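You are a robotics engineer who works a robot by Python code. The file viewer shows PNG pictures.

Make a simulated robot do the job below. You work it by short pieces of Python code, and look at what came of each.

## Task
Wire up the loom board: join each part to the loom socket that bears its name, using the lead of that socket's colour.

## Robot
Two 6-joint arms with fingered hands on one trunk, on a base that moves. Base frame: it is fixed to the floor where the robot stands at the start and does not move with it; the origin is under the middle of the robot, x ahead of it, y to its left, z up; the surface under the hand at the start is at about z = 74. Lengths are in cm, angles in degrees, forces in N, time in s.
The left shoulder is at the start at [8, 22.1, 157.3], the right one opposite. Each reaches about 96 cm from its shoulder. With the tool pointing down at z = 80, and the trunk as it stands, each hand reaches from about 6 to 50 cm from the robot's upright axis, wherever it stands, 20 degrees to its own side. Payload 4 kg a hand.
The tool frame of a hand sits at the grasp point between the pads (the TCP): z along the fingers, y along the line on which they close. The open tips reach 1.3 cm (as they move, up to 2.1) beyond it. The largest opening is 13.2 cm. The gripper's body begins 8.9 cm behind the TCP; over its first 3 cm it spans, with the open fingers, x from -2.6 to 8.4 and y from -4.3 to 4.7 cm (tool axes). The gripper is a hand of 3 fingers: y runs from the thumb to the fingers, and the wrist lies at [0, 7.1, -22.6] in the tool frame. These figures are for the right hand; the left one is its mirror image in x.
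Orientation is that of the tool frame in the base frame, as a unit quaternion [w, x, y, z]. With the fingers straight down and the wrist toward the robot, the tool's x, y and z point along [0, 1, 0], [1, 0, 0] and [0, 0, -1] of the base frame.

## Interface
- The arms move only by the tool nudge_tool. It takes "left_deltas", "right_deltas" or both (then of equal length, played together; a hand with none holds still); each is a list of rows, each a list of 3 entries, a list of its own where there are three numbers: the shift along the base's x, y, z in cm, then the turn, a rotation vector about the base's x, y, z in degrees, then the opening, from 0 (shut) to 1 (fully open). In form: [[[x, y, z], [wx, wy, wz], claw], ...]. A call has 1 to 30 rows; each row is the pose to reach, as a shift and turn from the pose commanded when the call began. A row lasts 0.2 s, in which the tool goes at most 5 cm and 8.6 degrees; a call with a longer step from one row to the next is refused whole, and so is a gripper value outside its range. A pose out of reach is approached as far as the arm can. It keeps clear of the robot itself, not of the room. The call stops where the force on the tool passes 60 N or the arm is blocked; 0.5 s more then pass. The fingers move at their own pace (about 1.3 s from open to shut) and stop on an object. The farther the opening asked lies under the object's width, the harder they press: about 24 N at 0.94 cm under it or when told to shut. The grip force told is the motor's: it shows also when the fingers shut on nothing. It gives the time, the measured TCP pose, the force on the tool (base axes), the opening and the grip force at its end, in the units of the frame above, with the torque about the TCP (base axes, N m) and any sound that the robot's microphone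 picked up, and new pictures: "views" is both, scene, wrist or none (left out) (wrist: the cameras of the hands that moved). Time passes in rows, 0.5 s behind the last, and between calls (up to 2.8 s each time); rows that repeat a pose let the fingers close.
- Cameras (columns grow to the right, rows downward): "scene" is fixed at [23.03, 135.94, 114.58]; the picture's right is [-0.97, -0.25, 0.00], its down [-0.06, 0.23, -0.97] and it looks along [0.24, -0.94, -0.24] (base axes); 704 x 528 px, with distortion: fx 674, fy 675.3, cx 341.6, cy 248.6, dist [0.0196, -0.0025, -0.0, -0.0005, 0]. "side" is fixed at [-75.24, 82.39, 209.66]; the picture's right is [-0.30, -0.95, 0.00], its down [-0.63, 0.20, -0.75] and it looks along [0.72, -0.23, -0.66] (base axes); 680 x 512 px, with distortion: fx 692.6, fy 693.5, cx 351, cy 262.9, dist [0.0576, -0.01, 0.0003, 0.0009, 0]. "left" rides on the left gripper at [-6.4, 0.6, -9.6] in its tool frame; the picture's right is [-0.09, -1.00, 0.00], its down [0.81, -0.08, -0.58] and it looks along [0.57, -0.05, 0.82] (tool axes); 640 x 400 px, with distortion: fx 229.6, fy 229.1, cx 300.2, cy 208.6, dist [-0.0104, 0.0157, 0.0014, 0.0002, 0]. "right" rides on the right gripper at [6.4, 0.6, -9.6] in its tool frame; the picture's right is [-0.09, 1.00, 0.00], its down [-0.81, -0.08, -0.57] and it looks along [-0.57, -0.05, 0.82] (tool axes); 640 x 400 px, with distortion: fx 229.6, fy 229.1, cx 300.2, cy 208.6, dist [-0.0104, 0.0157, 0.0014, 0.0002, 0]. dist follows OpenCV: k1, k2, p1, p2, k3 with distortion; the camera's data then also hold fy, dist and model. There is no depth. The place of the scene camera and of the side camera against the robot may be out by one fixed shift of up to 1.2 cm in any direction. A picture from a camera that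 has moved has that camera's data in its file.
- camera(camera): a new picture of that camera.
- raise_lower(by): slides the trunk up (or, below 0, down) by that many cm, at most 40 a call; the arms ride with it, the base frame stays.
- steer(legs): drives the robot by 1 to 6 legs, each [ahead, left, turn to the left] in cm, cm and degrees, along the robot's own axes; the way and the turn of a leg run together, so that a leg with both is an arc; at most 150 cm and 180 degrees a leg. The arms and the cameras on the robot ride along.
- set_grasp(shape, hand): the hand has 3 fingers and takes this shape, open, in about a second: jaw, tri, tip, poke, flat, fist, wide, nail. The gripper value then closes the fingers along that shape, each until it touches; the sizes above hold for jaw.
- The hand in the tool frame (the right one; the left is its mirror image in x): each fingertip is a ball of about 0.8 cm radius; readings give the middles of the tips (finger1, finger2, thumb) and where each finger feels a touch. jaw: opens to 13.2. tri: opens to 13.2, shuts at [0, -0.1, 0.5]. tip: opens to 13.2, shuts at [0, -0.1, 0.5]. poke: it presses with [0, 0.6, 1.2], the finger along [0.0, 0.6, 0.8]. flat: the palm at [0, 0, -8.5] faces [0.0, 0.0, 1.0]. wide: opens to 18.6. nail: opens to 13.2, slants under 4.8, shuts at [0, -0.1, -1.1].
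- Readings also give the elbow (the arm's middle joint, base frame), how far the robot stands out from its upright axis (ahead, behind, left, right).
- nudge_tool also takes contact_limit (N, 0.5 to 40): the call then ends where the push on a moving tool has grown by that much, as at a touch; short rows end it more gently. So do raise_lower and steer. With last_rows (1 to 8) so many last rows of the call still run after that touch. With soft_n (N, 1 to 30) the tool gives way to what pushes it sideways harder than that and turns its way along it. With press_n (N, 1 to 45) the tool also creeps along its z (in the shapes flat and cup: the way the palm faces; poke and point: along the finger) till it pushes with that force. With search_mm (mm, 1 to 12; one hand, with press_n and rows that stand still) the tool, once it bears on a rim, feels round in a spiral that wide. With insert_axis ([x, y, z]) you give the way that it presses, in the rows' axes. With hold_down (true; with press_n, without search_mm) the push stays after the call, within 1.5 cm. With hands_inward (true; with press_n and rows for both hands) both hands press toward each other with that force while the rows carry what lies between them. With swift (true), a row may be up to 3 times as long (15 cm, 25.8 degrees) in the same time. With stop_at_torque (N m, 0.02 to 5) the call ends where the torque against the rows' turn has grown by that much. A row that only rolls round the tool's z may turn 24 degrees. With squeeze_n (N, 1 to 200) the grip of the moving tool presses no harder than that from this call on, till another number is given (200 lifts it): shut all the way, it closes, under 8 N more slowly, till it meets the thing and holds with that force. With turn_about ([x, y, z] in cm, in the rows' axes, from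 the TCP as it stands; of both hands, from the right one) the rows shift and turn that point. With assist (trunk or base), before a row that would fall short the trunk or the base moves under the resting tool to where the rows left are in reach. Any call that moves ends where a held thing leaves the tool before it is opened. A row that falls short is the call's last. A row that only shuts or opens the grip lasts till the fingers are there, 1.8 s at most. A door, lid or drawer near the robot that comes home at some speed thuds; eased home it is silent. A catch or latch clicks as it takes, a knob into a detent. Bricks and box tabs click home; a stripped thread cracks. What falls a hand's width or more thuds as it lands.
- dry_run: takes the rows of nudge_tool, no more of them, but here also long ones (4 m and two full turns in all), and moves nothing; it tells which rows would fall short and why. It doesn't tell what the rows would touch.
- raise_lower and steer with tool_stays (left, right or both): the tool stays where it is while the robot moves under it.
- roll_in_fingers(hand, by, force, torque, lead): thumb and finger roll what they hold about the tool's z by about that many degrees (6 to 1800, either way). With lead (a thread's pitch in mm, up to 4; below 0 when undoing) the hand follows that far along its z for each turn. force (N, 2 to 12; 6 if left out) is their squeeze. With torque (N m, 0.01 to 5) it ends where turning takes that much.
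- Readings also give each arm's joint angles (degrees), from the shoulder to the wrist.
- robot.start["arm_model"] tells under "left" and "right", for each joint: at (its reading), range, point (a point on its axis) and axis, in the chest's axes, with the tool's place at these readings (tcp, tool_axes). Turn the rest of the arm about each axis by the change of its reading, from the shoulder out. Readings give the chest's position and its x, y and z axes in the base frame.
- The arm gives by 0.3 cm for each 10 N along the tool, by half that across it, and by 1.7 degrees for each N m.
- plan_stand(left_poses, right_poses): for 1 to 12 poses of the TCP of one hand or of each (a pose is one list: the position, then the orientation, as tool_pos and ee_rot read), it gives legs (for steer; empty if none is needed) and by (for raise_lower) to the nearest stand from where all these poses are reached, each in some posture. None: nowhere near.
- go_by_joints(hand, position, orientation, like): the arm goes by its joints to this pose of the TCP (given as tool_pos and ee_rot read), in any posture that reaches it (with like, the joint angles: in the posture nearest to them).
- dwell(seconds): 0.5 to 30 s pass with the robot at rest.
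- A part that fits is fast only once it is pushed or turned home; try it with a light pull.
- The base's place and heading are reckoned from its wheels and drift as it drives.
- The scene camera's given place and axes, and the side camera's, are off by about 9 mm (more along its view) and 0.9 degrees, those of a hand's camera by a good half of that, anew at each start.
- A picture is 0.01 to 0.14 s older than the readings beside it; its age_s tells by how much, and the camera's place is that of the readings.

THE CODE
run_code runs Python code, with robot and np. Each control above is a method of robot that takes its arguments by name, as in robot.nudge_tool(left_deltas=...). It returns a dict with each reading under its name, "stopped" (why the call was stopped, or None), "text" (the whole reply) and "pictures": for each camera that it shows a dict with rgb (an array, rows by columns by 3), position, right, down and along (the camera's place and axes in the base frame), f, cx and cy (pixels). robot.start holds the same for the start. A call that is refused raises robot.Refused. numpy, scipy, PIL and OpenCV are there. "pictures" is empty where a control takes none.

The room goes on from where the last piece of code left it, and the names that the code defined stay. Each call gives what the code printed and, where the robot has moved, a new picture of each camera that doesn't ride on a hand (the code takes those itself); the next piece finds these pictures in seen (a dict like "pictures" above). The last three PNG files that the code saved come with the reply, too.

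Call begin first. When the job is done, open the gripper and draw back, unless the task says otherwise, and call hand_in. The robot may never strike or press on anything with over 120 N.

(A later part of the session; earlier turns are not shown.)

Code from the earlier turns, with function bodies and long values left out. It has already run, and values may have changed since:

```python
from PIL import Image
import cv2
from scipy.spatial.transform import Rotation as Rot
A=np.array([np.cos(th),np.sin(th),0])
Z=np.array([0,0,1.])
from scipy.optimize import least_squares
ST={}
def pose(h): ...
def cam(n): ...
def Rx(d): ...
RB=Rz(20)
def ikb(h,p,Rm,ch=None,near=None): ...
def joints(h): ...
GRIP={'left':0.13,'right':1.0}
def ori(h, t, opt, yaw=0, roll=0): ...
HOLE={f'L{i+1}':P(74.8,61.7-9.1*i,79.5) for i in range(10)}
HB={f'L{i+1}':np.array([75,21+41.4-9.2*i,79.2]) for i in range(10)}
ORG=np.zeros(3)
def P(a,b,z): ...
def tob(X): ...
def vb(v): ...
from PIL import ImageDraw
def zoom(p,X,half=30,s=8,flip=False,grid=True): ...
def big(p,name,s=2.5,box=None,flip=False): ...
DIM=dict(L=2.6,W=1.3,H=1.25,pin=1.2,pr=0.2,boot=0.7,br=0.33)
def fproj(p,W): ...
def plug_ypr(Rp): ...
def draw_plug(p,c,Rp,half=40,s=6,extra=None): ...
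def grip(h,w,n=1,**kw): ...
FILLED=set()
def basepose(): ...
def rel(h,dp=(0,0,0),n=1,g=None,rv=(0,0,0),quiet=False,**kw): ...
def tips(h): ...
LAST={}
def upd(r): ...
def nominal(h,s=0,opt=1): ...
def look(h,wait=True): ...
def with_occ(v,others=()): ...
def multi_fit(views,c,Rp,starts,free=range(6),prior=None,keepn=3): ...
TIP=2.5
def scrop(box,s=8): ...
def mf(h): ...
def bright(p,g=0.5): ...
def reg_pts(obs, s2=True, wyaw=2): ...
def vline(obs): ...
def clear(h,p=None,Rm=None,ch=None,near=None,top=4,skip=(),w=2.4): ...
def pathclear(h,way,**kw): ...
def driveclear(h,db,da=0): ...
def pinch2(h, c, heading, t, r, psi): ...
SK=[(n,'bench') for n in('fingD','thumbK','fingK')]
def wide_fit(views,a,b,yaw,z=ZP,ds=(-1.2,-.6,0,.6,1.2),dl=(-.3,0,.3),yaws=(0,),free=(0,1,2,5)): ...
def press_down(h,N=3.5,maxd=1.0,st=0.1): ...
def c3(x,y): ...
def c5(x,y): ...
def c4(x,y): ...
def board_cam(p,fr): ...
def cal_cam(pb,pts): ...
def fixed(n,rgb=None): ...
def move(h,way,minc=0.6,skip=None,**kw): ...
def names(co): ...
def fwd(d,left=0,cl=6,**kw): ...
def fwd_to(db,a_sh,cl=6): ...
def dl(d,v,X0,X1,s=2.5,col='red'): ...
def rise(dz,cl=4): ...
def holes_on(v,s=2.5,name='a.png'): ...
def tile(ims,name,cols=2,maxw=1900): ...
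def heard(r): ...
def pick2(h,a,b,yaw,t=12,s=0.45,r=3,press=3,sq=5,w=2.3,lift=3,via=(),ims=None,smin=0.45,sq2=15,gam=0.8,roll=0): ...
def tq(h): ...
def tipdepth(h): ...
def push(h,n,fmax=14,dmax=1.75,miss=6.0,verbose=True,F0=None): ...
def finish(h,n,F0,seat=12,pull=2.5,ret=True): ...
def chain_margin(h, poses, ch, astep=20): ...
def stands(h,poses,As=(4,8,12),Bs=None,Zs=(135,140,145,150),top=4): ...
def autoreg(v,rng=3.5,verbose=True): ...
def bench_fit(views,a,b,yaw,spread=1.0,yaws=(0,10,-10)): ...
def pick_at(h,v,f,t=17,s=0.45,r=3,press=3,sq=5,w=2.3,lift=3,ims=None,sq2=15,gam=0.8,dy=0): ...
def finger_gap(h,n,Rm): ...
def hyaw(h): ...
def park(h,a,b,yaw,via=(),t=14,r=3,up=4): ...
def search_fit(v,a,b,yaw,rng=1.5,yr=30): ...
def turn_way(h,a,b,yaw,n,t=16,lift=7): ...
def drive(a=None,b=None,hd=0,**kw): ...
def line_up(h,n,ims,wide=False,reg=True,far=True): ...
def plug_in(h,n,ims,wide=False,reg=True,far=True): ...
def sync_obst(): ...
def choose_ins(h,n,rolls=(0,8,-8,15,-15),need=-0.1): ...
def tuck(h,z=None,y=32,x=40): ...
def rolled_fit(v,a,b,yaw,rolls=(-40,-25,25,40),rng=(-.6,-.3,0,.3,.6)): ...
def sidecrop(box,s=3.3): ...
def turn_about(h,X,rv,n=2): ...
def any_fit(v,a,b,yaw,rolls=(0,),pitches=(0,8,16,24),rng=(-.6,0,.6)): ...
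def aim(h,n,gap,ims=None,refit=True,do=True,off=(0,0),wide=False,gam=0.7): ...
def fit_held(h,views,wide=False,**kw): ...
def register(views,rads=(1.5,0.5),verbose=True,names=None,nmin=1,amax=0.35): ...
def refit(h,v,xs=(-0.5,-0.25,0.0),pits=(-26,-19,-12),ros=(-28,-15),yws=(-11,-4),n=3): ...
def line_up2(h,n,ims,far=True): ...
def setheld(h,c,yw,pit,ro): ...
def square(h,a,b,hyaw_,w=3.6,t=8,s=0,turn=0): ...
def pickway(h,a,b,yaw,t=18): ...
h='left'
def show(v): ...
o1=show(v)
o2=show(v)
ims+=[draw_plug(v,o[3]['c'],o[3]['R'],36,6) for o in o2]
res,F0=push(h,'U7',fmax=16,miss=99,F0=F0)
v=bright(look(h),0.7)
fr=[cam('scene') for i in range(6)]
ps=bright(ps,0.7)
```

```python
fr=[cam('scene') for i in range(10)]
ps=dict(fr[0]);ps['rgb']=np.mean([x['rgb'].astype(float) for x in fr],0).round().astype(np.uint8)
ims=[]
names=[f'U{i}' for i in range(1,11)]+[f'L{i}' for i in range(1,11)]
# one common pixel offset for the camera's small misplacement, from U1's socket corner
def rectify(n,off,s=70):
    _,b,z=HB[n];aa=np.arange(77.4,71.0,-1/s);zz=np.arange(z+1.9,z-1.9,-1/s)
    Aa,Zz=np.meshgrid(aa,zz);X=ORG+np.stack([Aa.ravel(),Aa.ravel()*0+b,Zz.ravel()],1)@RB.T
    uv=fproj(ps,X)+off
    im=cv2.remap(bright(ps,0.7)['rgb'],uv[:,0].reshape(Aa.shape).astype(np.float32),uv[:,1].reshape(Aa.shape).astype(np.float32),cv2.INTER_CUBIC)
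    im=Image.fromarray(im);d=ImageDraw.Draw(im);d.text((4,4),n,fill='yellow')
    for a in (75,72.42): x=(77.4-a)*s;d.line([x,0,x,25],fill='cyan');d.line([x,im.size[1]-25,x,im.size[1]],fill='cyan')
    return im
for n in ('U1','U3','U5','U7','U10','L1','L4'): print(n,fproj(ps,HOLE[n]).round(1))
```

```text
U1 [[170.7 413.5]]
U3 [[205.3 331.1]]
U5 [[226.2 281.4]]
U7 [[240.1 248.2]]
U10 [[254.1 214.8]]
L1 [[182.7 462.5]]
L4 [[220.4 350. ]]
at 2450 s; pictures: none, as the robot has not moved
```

```python
obs={'U1':(181.3,423),'U2':(195,373.5),'U3':(206,336),'U4':(214.8,307.5),'U5':(221.1,284.5),'U6':(226.1,265.7),'U7':(230.4,251),'U8':(233.8,237.5),'U9':(237,226.8),'U10':(239.3,217),'L1':(192,474),'L4':(218,355.2)}
p0=dict(ps)
def mk(x):
    q=dict(p0);Rr=Rot.from_rotvec(x[:3]).as_matrix()
    for k in ('right','down','along'): q[k]=Rr@np.array(p0[k])
    q['position']=np.array(p0['position'])+x[3:];return q
s_=least_squares(lambda x:np.concatenate([fproj(mk(x),HOLE[n])[0]-uv for n,uv in obs.items()]+[x[3:]/10,x[:3]*3]),np.zeros(6))
print(np.degrees(s_.x[:3]),s_.x[3:],np.abs(s_.fun[:-6]).max())
ps=mk(s_.x)
tile([rectify(n,0,58) for n in names],'a.png',5)
```

```text
[-0.07 -0.77 -2.72] [ 4.16 -1.18 -1.04] 0.6202193252606776
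at 2450 s; pictures: a.png
```

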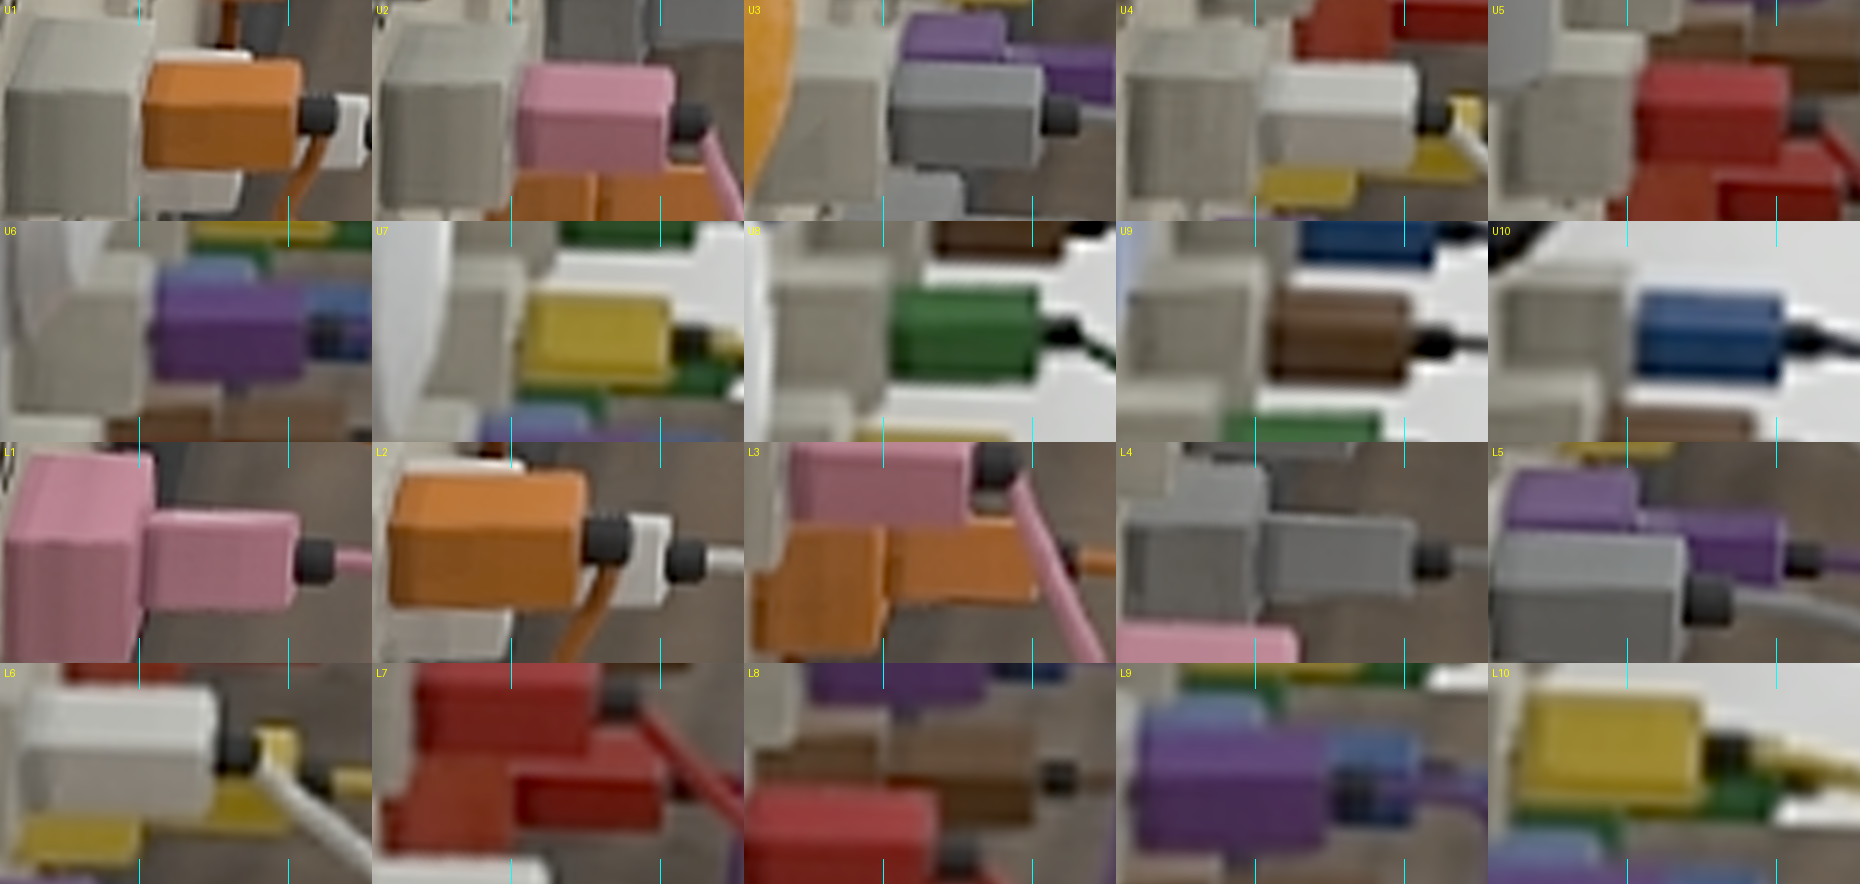

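```python
h='left'
def seated(n,roll): return HOLE[n]-1.45*A,RB@Rx(roll)
def grip_pose(h,c,Rp,ct,yw,pit,ro):
    Rt=nominal(h)[1]@Rot.from_euler('ZYX',[yw,-pit,ro],degrees=True).as_matrix();Rm=Rp@Rt.T
    return c-Rm@np.array(ct,float),Rm
c,Rp=seated('U6',-12)
gp,gR=grip_pose(h,c,Rp,(0.45,-0.12,-0.38),3,-22,0)
print(tob(gp),ikb(h,gp,gR,None,joints(h))[1],clear(h,gp,gR,skip=SK,top=8))
SK2=SK+[(k,'plugU6') for k in ('fingD','thumbK','fingK','prox')]
move(h,[(gp-9*A+4*Z,gR),(gp-2.5*A+3*Z,gR)],step=2.5,quiet=True,skip=SK2)
v=with_occ(bright(look(h),0.7))
r_=multi_fit([v],c,Rp,[(dx,dy,dz,0,0,0) for dx in(-.3,0,.3) for dy in (-.3,0,.3) for dz in (-.2,.2)],prior=(0.5,0.5,0.15,10,1.5,1.5))
for f in r_: print(vb(f['c']-c),plug_ypr(f['R']),f['s'])
tile([draw_plug(v,r_[0]['c'],r_[0]['R'],45,7),zoom(v,c,45,7)],'a.png',2)
```

```text
[73.27 15.8  85.71] 39.61356628493685 [(('fingK', 'parts'), -0.2), (('prox', 'parts'), 0.7), (('fingD', 'socks'), 0.8), (('plate', 'parts'), 1.4), (('fingD', 'parts'), 1.5), (('thumbK', 'parts'), 1.6), (('palm', 'parts'), 1.6), (('thumbK', 'socks'), 1.9)]
[ 0.55 -0.17 -0.24] [  0.13   1.5  -15.89] 0.692
[ 0.54 -0.17 -0.23] [  0.11   1.49 -15.93] 0.687
[ 0.54 -0.17 -0.23] [  0.03   1.5  -16.07] 0.686
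at 2453 s; pictures: scene, side, a.png
```

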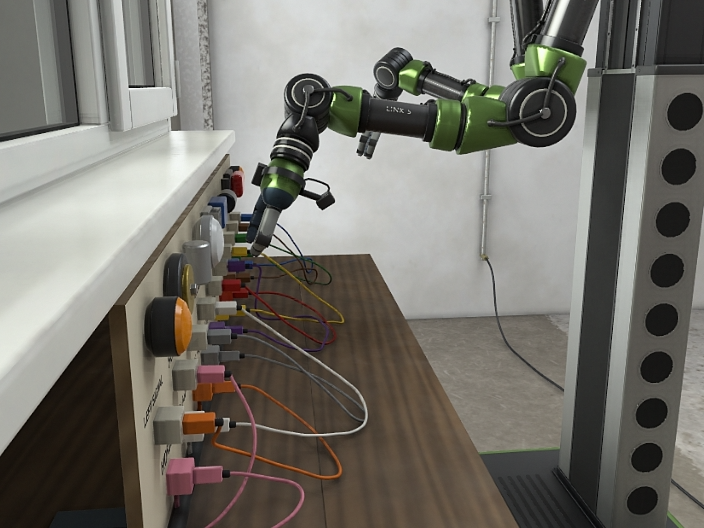

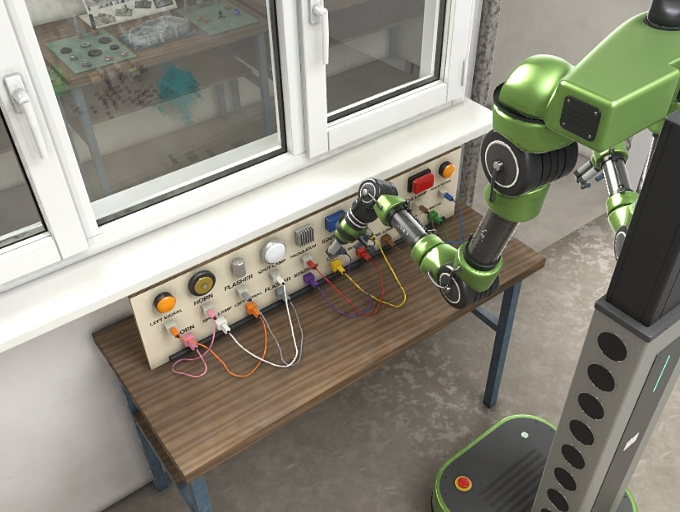

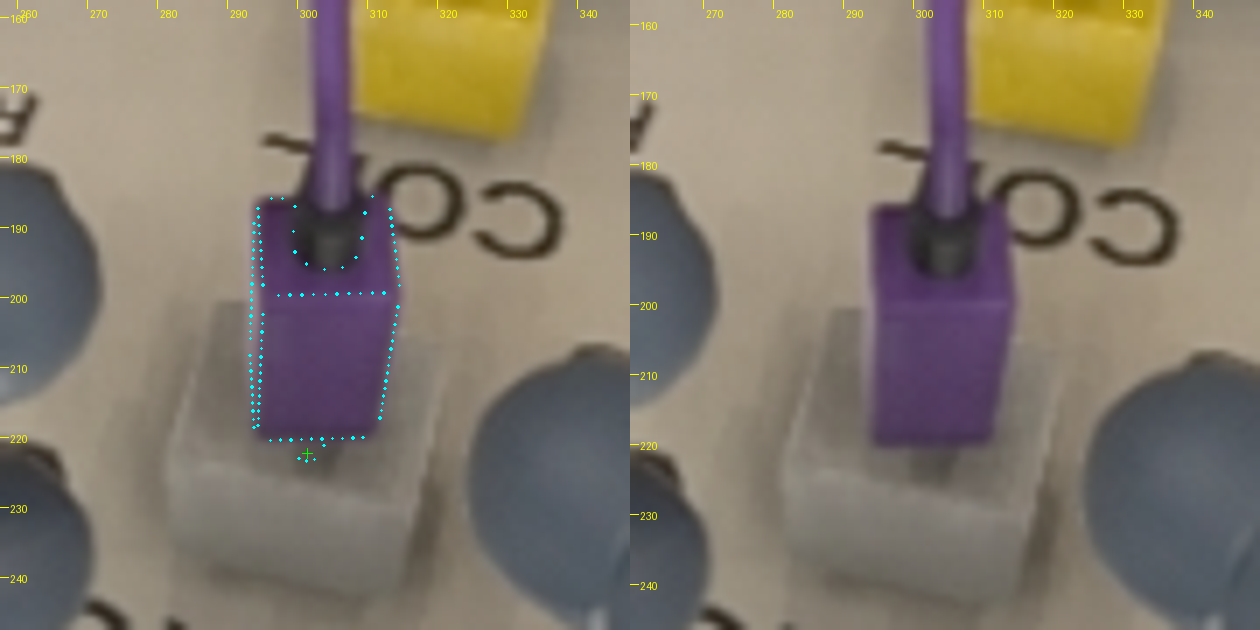

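```python
vs=[v]
for d in ((-4,3.5,4.5),(-4,-3.5,4.5),(-6,0,1.5)):
    move(h,[(gp+RB@np.array(d,float),gR)],step=2,quiet=True,skip=SK2);vs.append(with_occ(bright(look(h),0.7)))
r_=multi_fit(vs,c,RB@Rx(-16),[(dx,dy,dz,0,0,0) for dx in(-.4,0,.4) for dy in (-.2,0) for dz in (-.2,0,.2)],prior=(1,1,0.5,10,1.5,1.5))
for f in r_: print(vb(f['c']-c),plug_ypr(f['R']),f['s'])
tile([draw_plug(x,r_[0]['c'],r_[0]['R'],35,6) for x in vs],'a.png',4)
```

```text
[ 0.19 -0.17 -0.04] [ -0.6   -0.92 -16.9 ] 0.566
[ 0.25 -0.14 -0.08] [  0.89  -0.9  -13.62] 0.545
[ 0.2  -0.15 -0.05] [  0.57  -1.23 -13.91] 0.538
at 2458 s; pictures: scene, side, a.png
```

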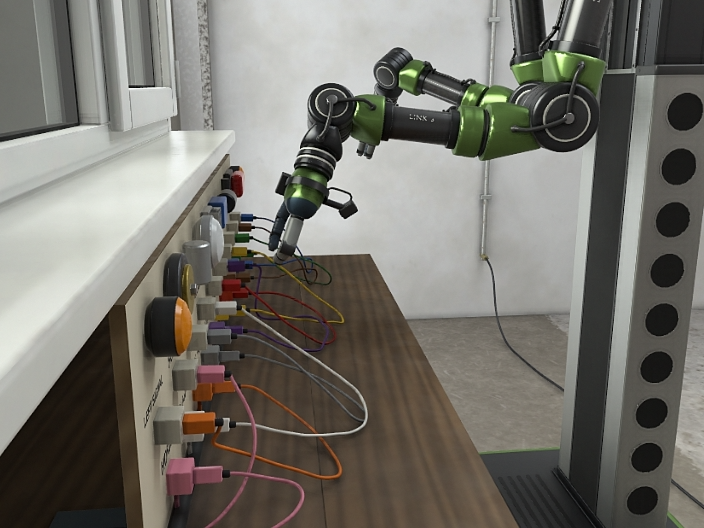

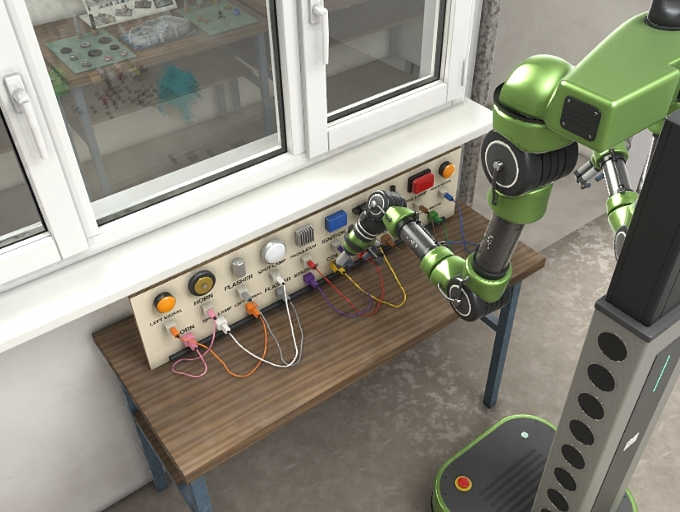

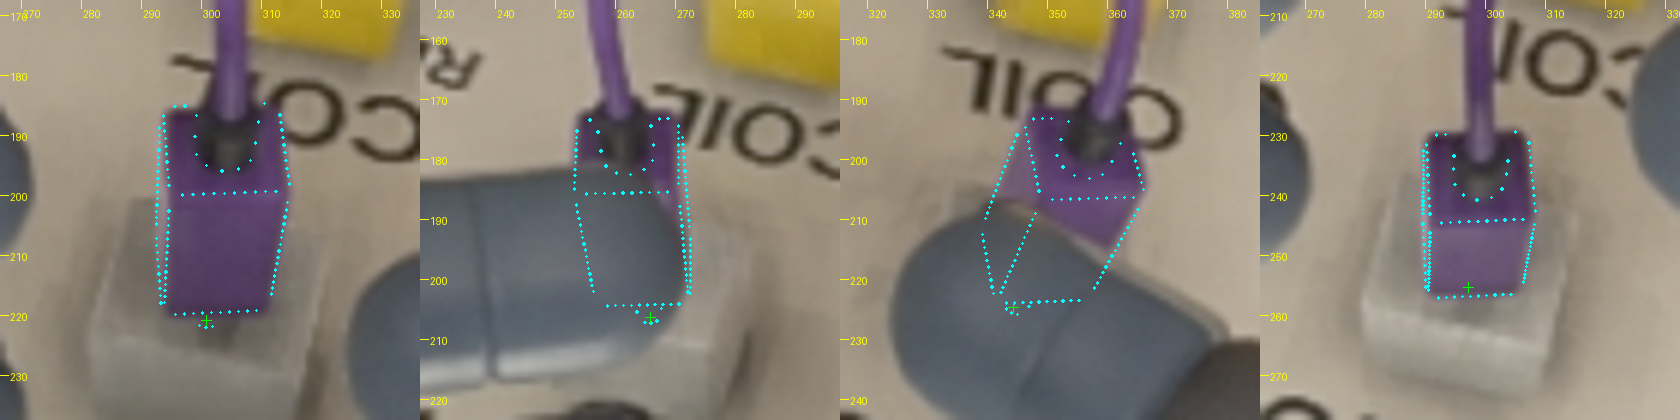

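```python
c6=c+RB@np.array([0.0,-0.17,0.0]);Rp6=RB@Rx(-15)
gp,gR=grip_pose(h,c6,Rp6,(0.45,-0.12,-0.38),3,-22,-6)
print(clear(h,gp,gR,skip=SK2,top=4))
def gapshot(n):
    global ps
    fr=[cam('scene') for i in range(4)];ps=mk(s_.x);ps['rgb']=np.mean([x['rgb'].astype(float) for x in fr],0).round().astype(np.uint8);return rectify(n,0,70)
im0=gapshot('U6')
move(h,[(gp-2.5*A+3*Z,gR)],step=2,quiet=True,skip=SK2)
r=move(h,[(gp-0.7*A+1.5*Z,gR),(gp,gR)],step=0.6,quiet=True,skip=SK2,contact_limit=3,minc=-0.4)
upd(robot.dwell(seconds=0.7));F0=mf(h);print(tob(pose(h)[0]),tob(gp),F0);tips(h)
v=with_occ(bright(look(h),0.7))
tile([im0,gapshot('U6'),draw_plug(v,c6,Rp6,45,5)],'a.png',3)
```

```text
[(('fingK', 'parts'), -0.2), (('fingD', 'socks'), 0.7), (('prox', 'parts'), 0.7), (('thumbK', 'parts'), 1.3)]
[73.21 15.68 85.58] [73.27 15.65 85.7 ] [ 0.02  0.02 -0.12]
   tips [[-1.2, 2.02, -1.05], [1.26, 1.99, -1.09], [0.02, -2.03, -1.16]] touch None w 2.52 gf 0.1
at 2462 s; pictures: scene, side, a.png
```

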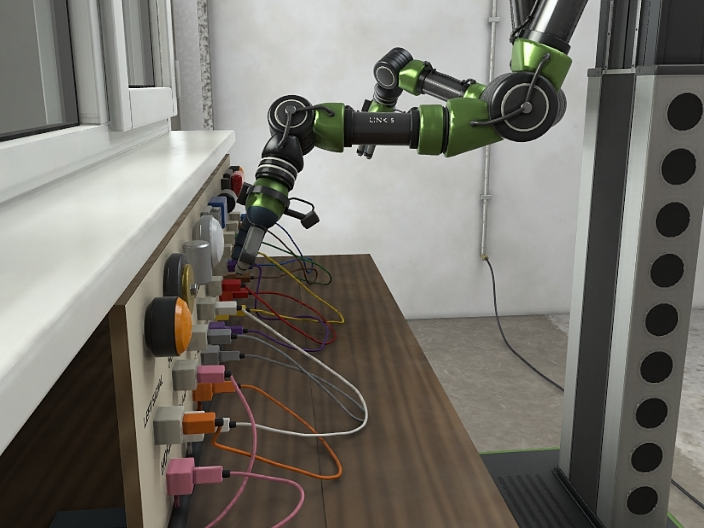

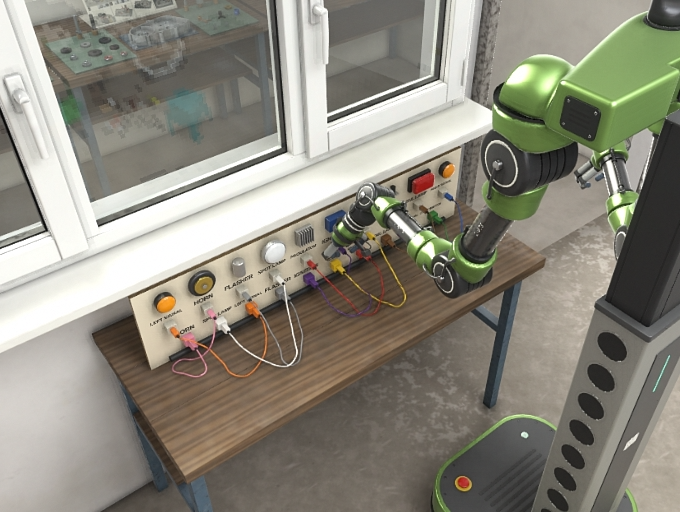

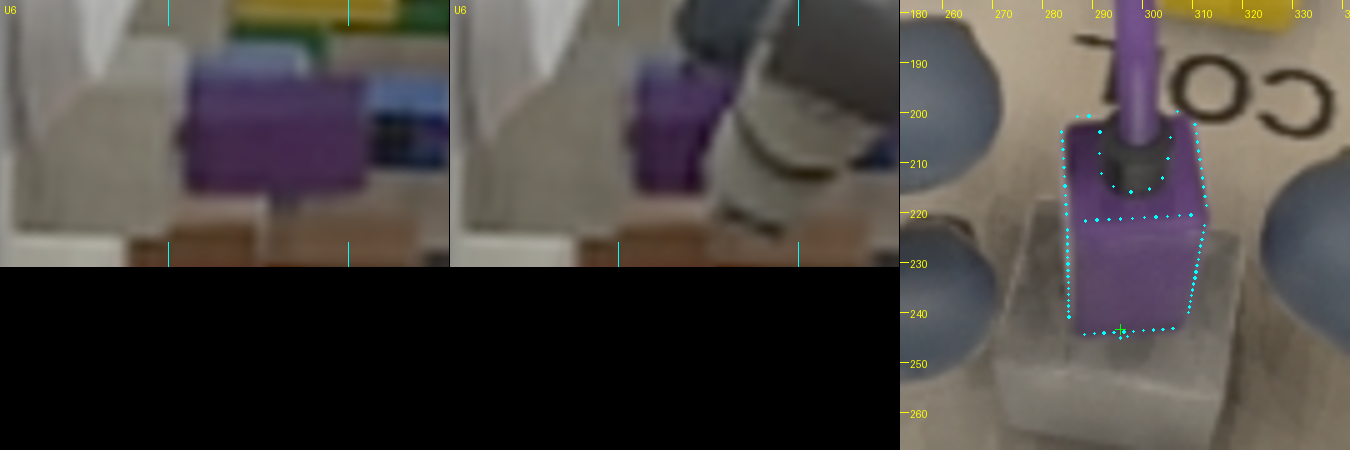

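```python
def null_side(h,F0,tol=1.5,n=4):
    for i in range(n):
        upd(robot.dwell(seconds=0.7));F=mf(h)-F0;print('   F',F.round(1),'w',ST[h+'_width'])
        if np.abs(F).max()<tol: break
        rel(h,np.clip(F*np.array([0.02,0.02,0.03]),-0.15,0.15),1,quiet=True)
def press_home(h,F0,fmax=13,dmax=1.3):
    a0=tob(pose(h)[0])[0]
    for i in range(12):
        r=rel(h,(0.13,0,0),1,quiet=True);s1=heard(r);r=upd(robot.dwell(seconds=0.5));F=mf(h)-F0;d=tob(pose(h)[0])[0]-a0
        print('  ',round(d,2),F.round(1),s1 or heard(r))
        if -F[0]>fmax or d>dmax or np.abs(F[1:]).max()>7: break
grip(h,0,4,squeeze_n=4);null_side(h,F0);tips(h)
grip(h,0,3,squeeze_n=14);null_side(h,F0);tips(h)
im1=gapshot('U6')
press_home(h,F0)
im2=gapshot('U6');tips(h)
tile([im0,im1,im2,zoom(bright(look(h),0.7),c6,45,4)],'a.png',4)
```

```text
F [-0.3  0.7  0.1] w 0.85
   tips [[-1.13, 1.14, -1.09], [1.13, 1.19, -1.14], [0.02, -1.36, -1.23]] touch [[-0.99, 0.59, -0.75], [1.1, 0.62, -1.01], [0.05, -0.65, -1.15]] w 0.85 gf 4.0
   F [ 0.7 -0.  -0.2] w 0.86
   tips [[-1.2, 1.08, -1.1], [1.13, 1.19, -1.14], [-0.02, -1.2, -1.28]] touch [[-1.01, 0.48, -1.06], [0.96, 0.67, -0.89], [0.16, -0.62, -1.21]] w 0.86 gf 14.1
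   -0.11 [-4.7  0.   0.2] 
   -0.1 [-4.8  0.3 -0.3] 
   -0.07 [-6.8  0.4  0.2] 
   0.13 [-9.4  0.1  0.1] 
   0.27 [-12.1  -0.4   0.4] 
   0.28 [-14.5   0.2   0.2] 
   tips [[-1.16, 1.02, -1.17], [1.13, 1.19, -1.14], [0.02, -1.06, -1.46]] touch [[-0.79, 0.67, -0.96], [0.99, 0.76, -0.97], [0.01, -0.48, -1.41]] w 0.94 gf 13.4
at 2473 s; pictures: scene, side, a.png
```

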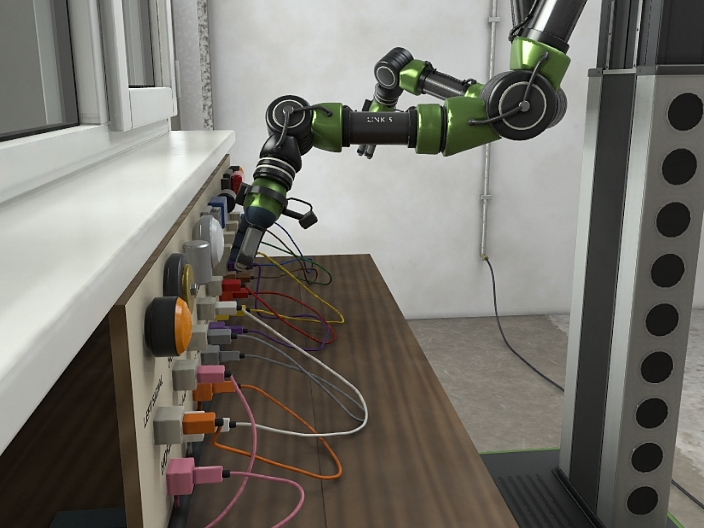

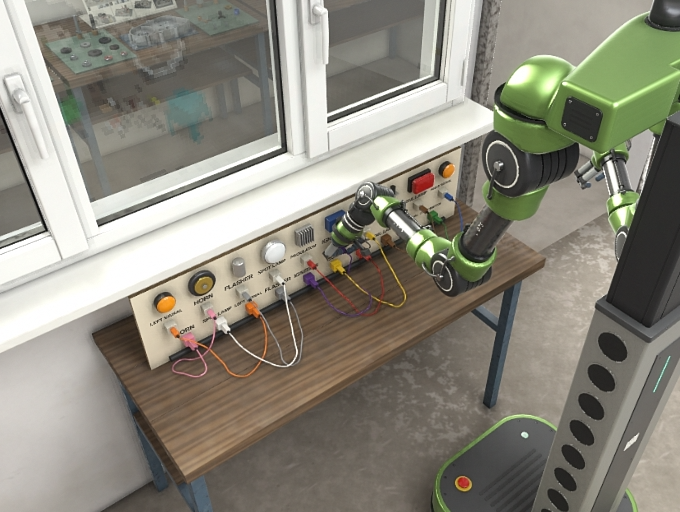

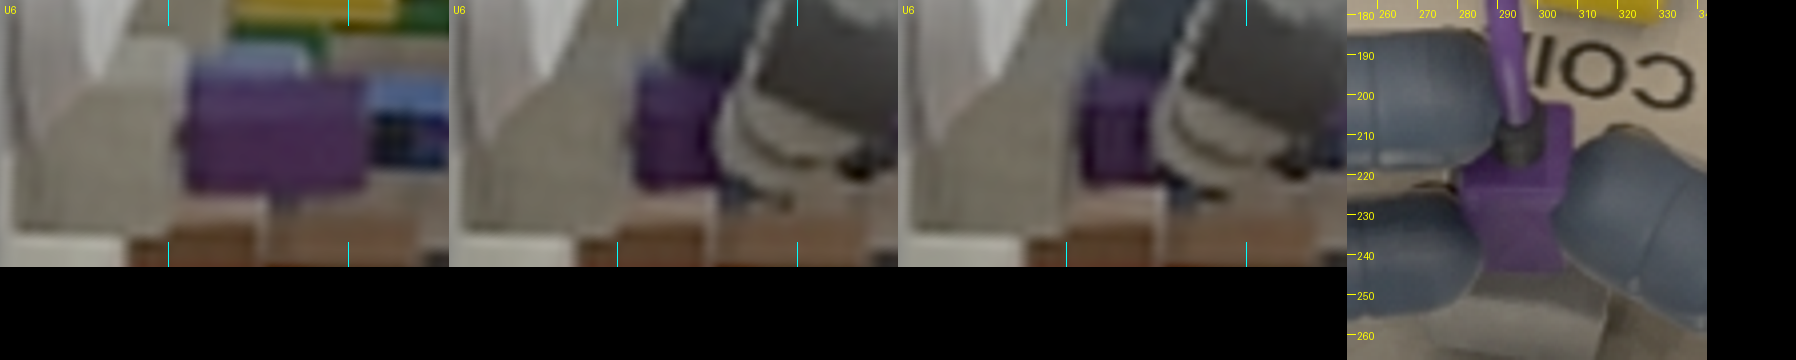

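```python
for i in range(12):
    F=mf(h)-F0
    if F[0]>3: break
    rel(h,(-0.15 if F[0]<-3 else -0.1,0,0),1,quiet=True);upd(robot.dwell(seconds=0.5))
print(mf(h)-F0);im3=gapshot('U6')
rel(h,(0.14,0,0),1,quiet=True)
grip(h,2.4)
rel(h,(-0.7,0,1.5),2,quiet=True,contact_limit=4);rel(h,(-1.5,0,1.5),2,quiet=True,contact_limit=4);rel(h,(-4,0,1.5),2,quiet=True)
move(h,[(P(56,14,96),ori(h,22,1,0))],step=3,quiet=True)
tile([im0,im3,gapshot('U6')],'a.png',3)
```

```text
[ 3.66  0.56 -0.48]
at 2485 s; pictures: scene, side, a.png
```

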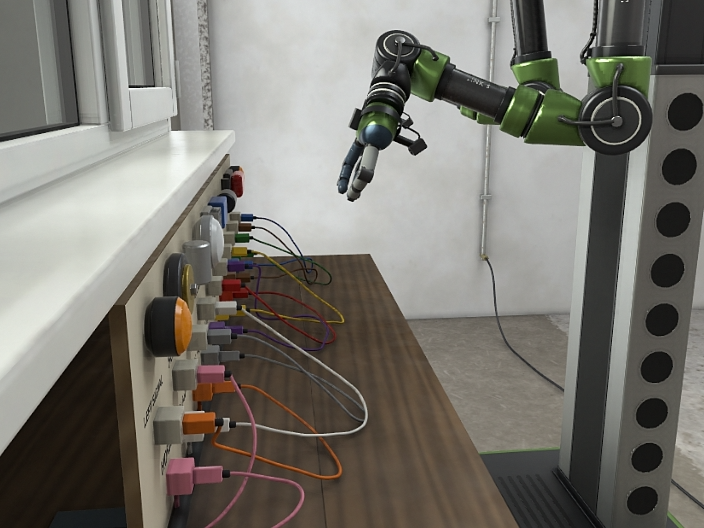

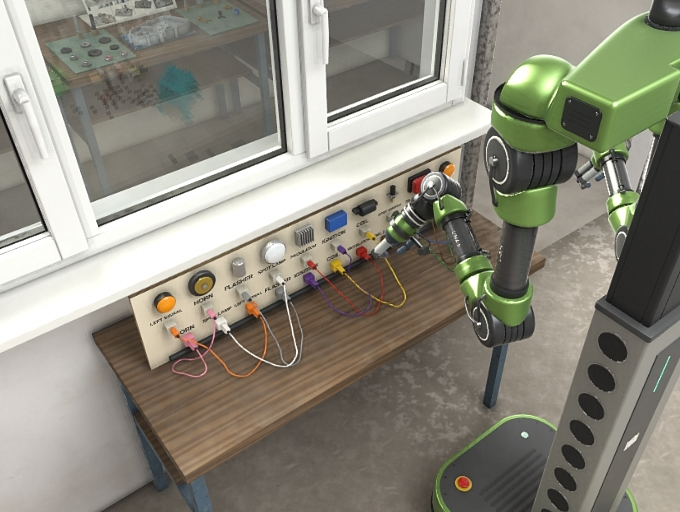

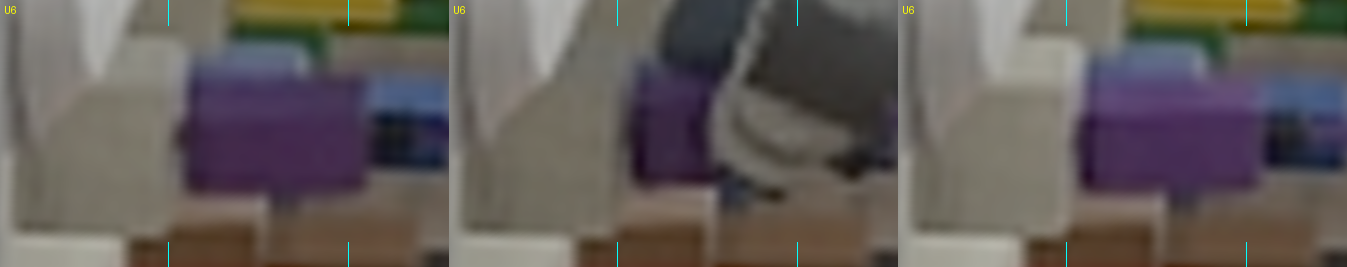

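```python
move(h,[(P(50,22,98),ori(h,22,1,0))],step=3,quiet=True)
drive(-12,-5,0);print(basepose(),tob(pose('left')[0]),tob(pose('right')[0]))
for hh in ('left','right'):
    upd(robot.set_grasp(shape='jaw',hand=hh));GRIP[hh]=1.0
upd(robot.dwell(seconds=3));print(ST['left_width'],ST['right_width'],mf('left'),mf('right'),LAST['text'].split('\n')[-1])
fr=[cam('side') for i in range(6)];pv=dict(fr[0]);pv['rgb']=np.mean([x['rgb'].astype(float) for x in fr],0).round().astype(np.uint8)
big(pv,None,5,(125,140,505,390)).save('a.png')
vl=bright(look('left'),0.8);Image.fromarray(vl['rgb'][::-1,::-1]).resize((1600,1000),Image.BICUBIC).save('b.png')
```

```text
base [-11.8  -5.3   0.3] None
(np.float64(-11.767272308915675), np.float64(-5.318029550955704), np.float64(0.32058234549587894)) [28.12 21.41 97.99] [ 22.87 -50.69  95.81]
13.17 13.13 [ 0.05 -0.05  0.06] [-0.08 -0.02 -0.02] stops so far: 1, the hardest at 69 N
at 2494 s; pictures: scene, side, a.png, b.png
```

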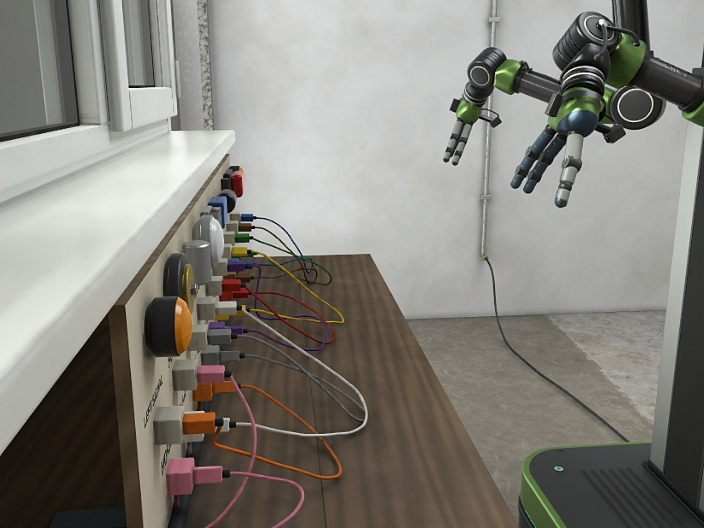

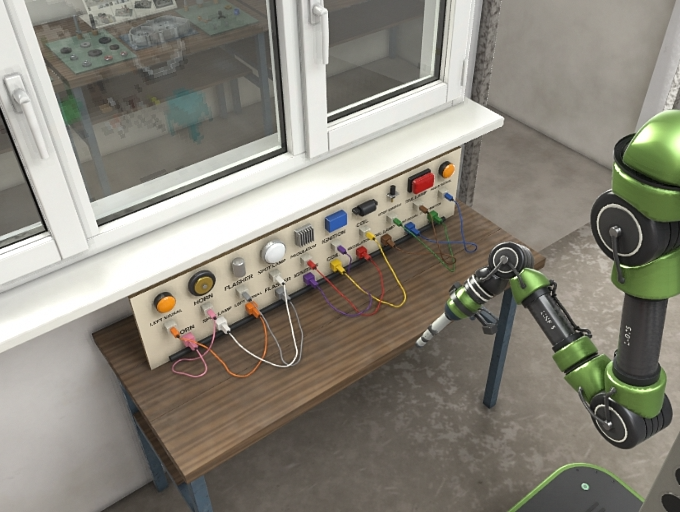

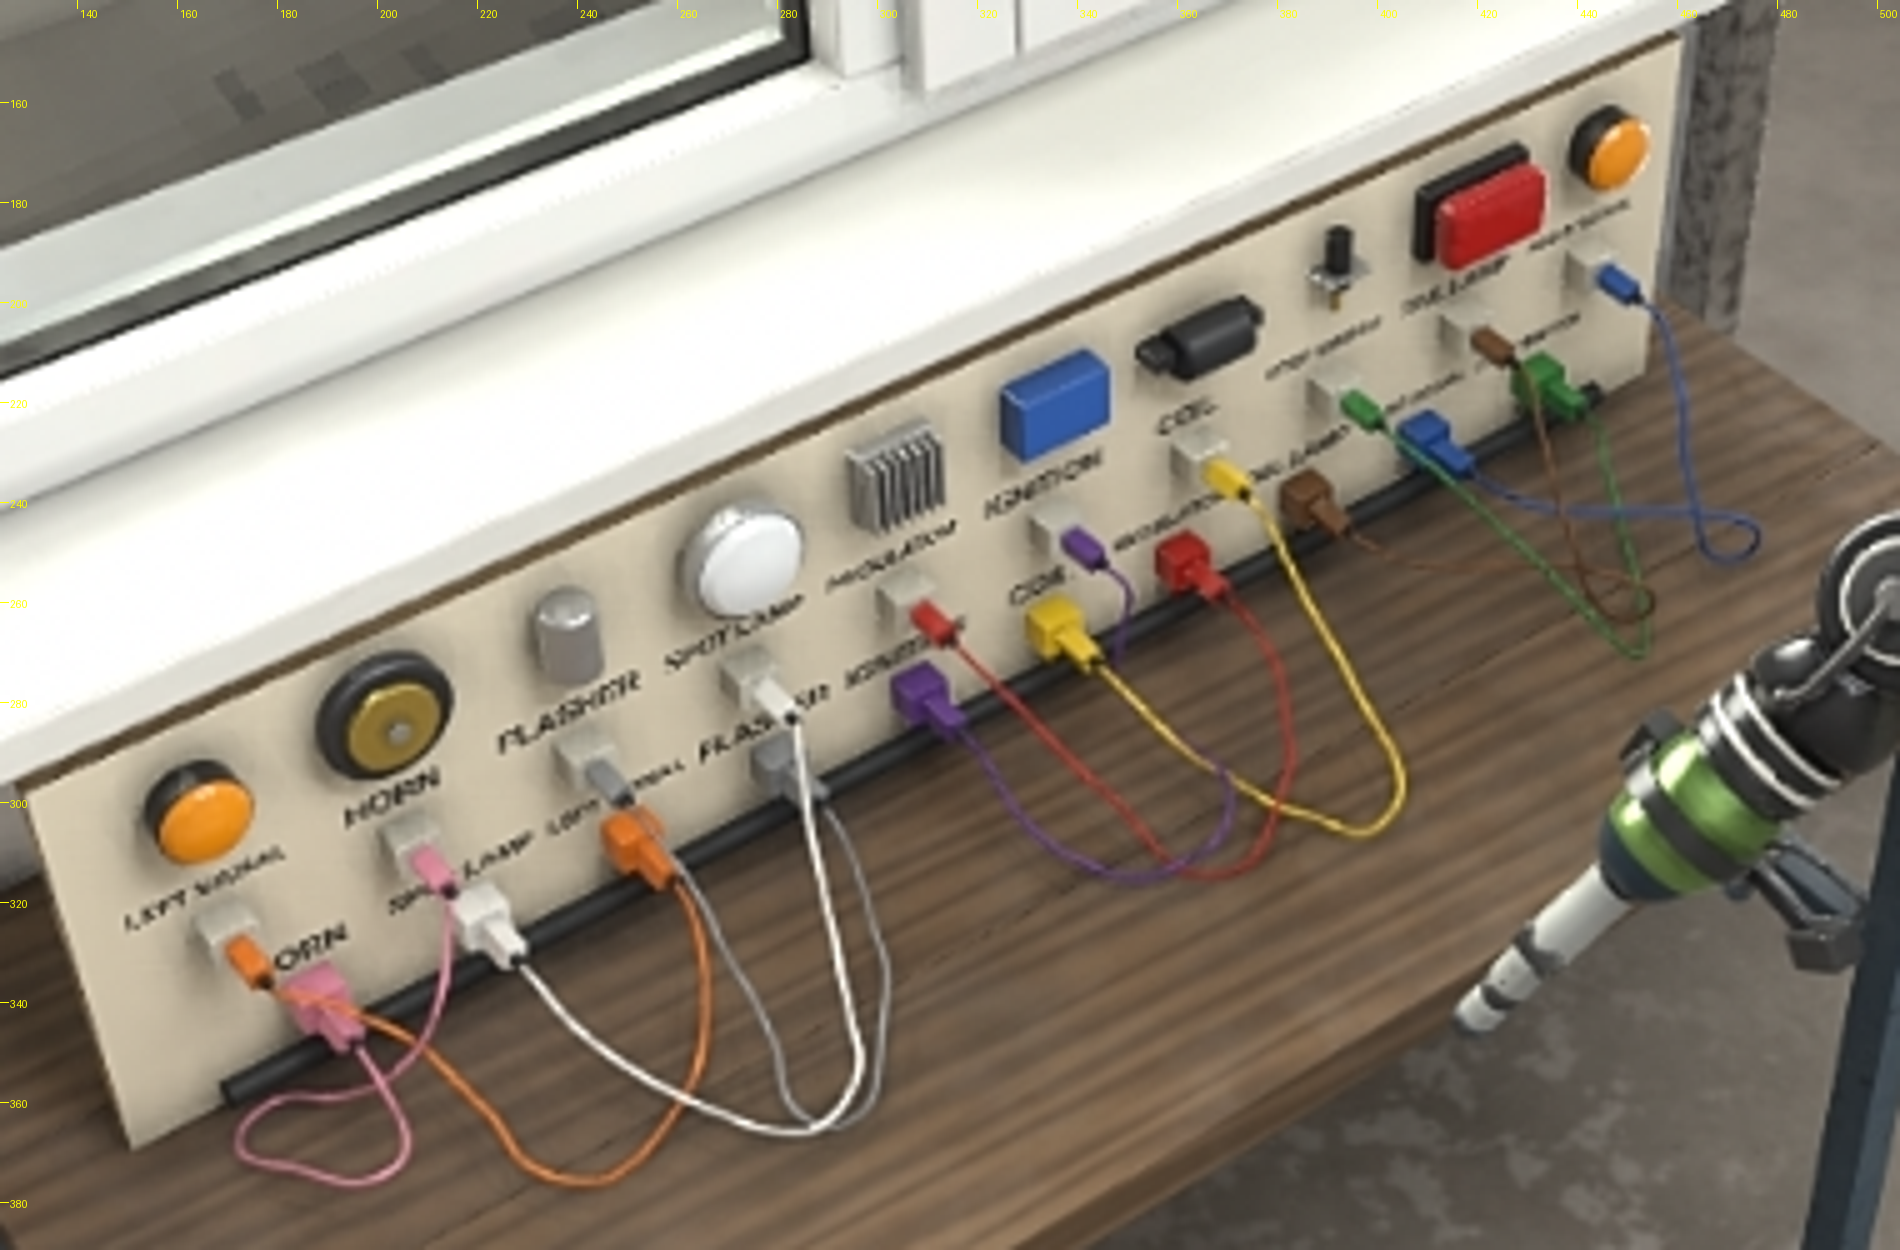

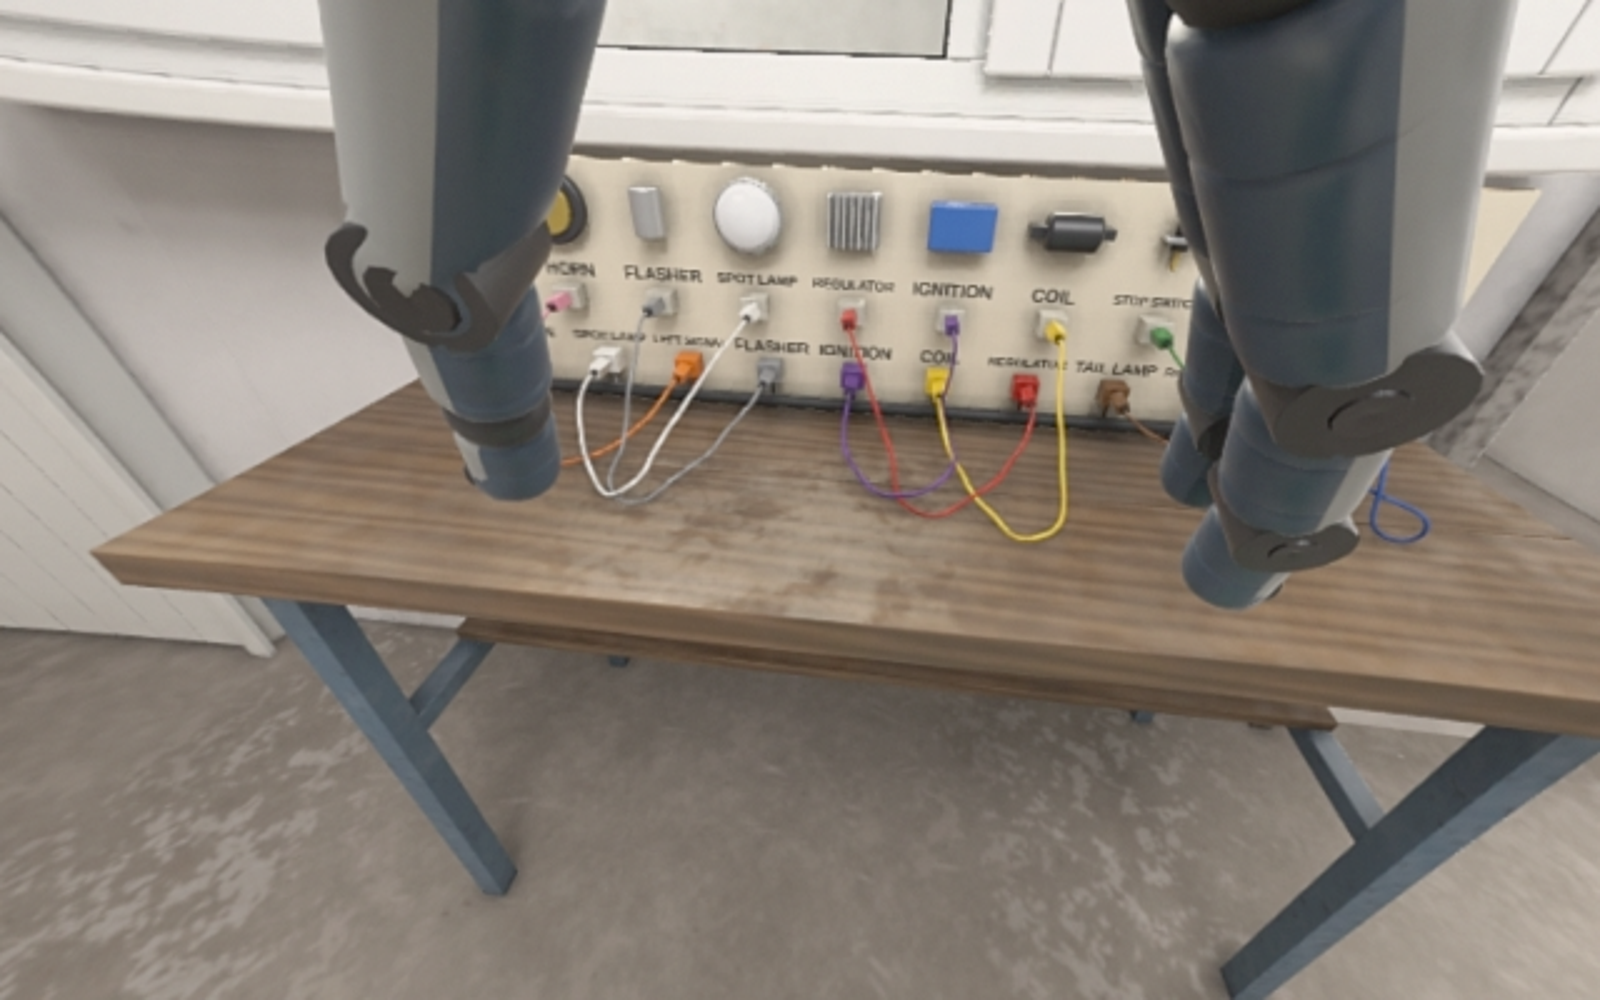

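Request:
hand_in()

```text
Handed in.
```

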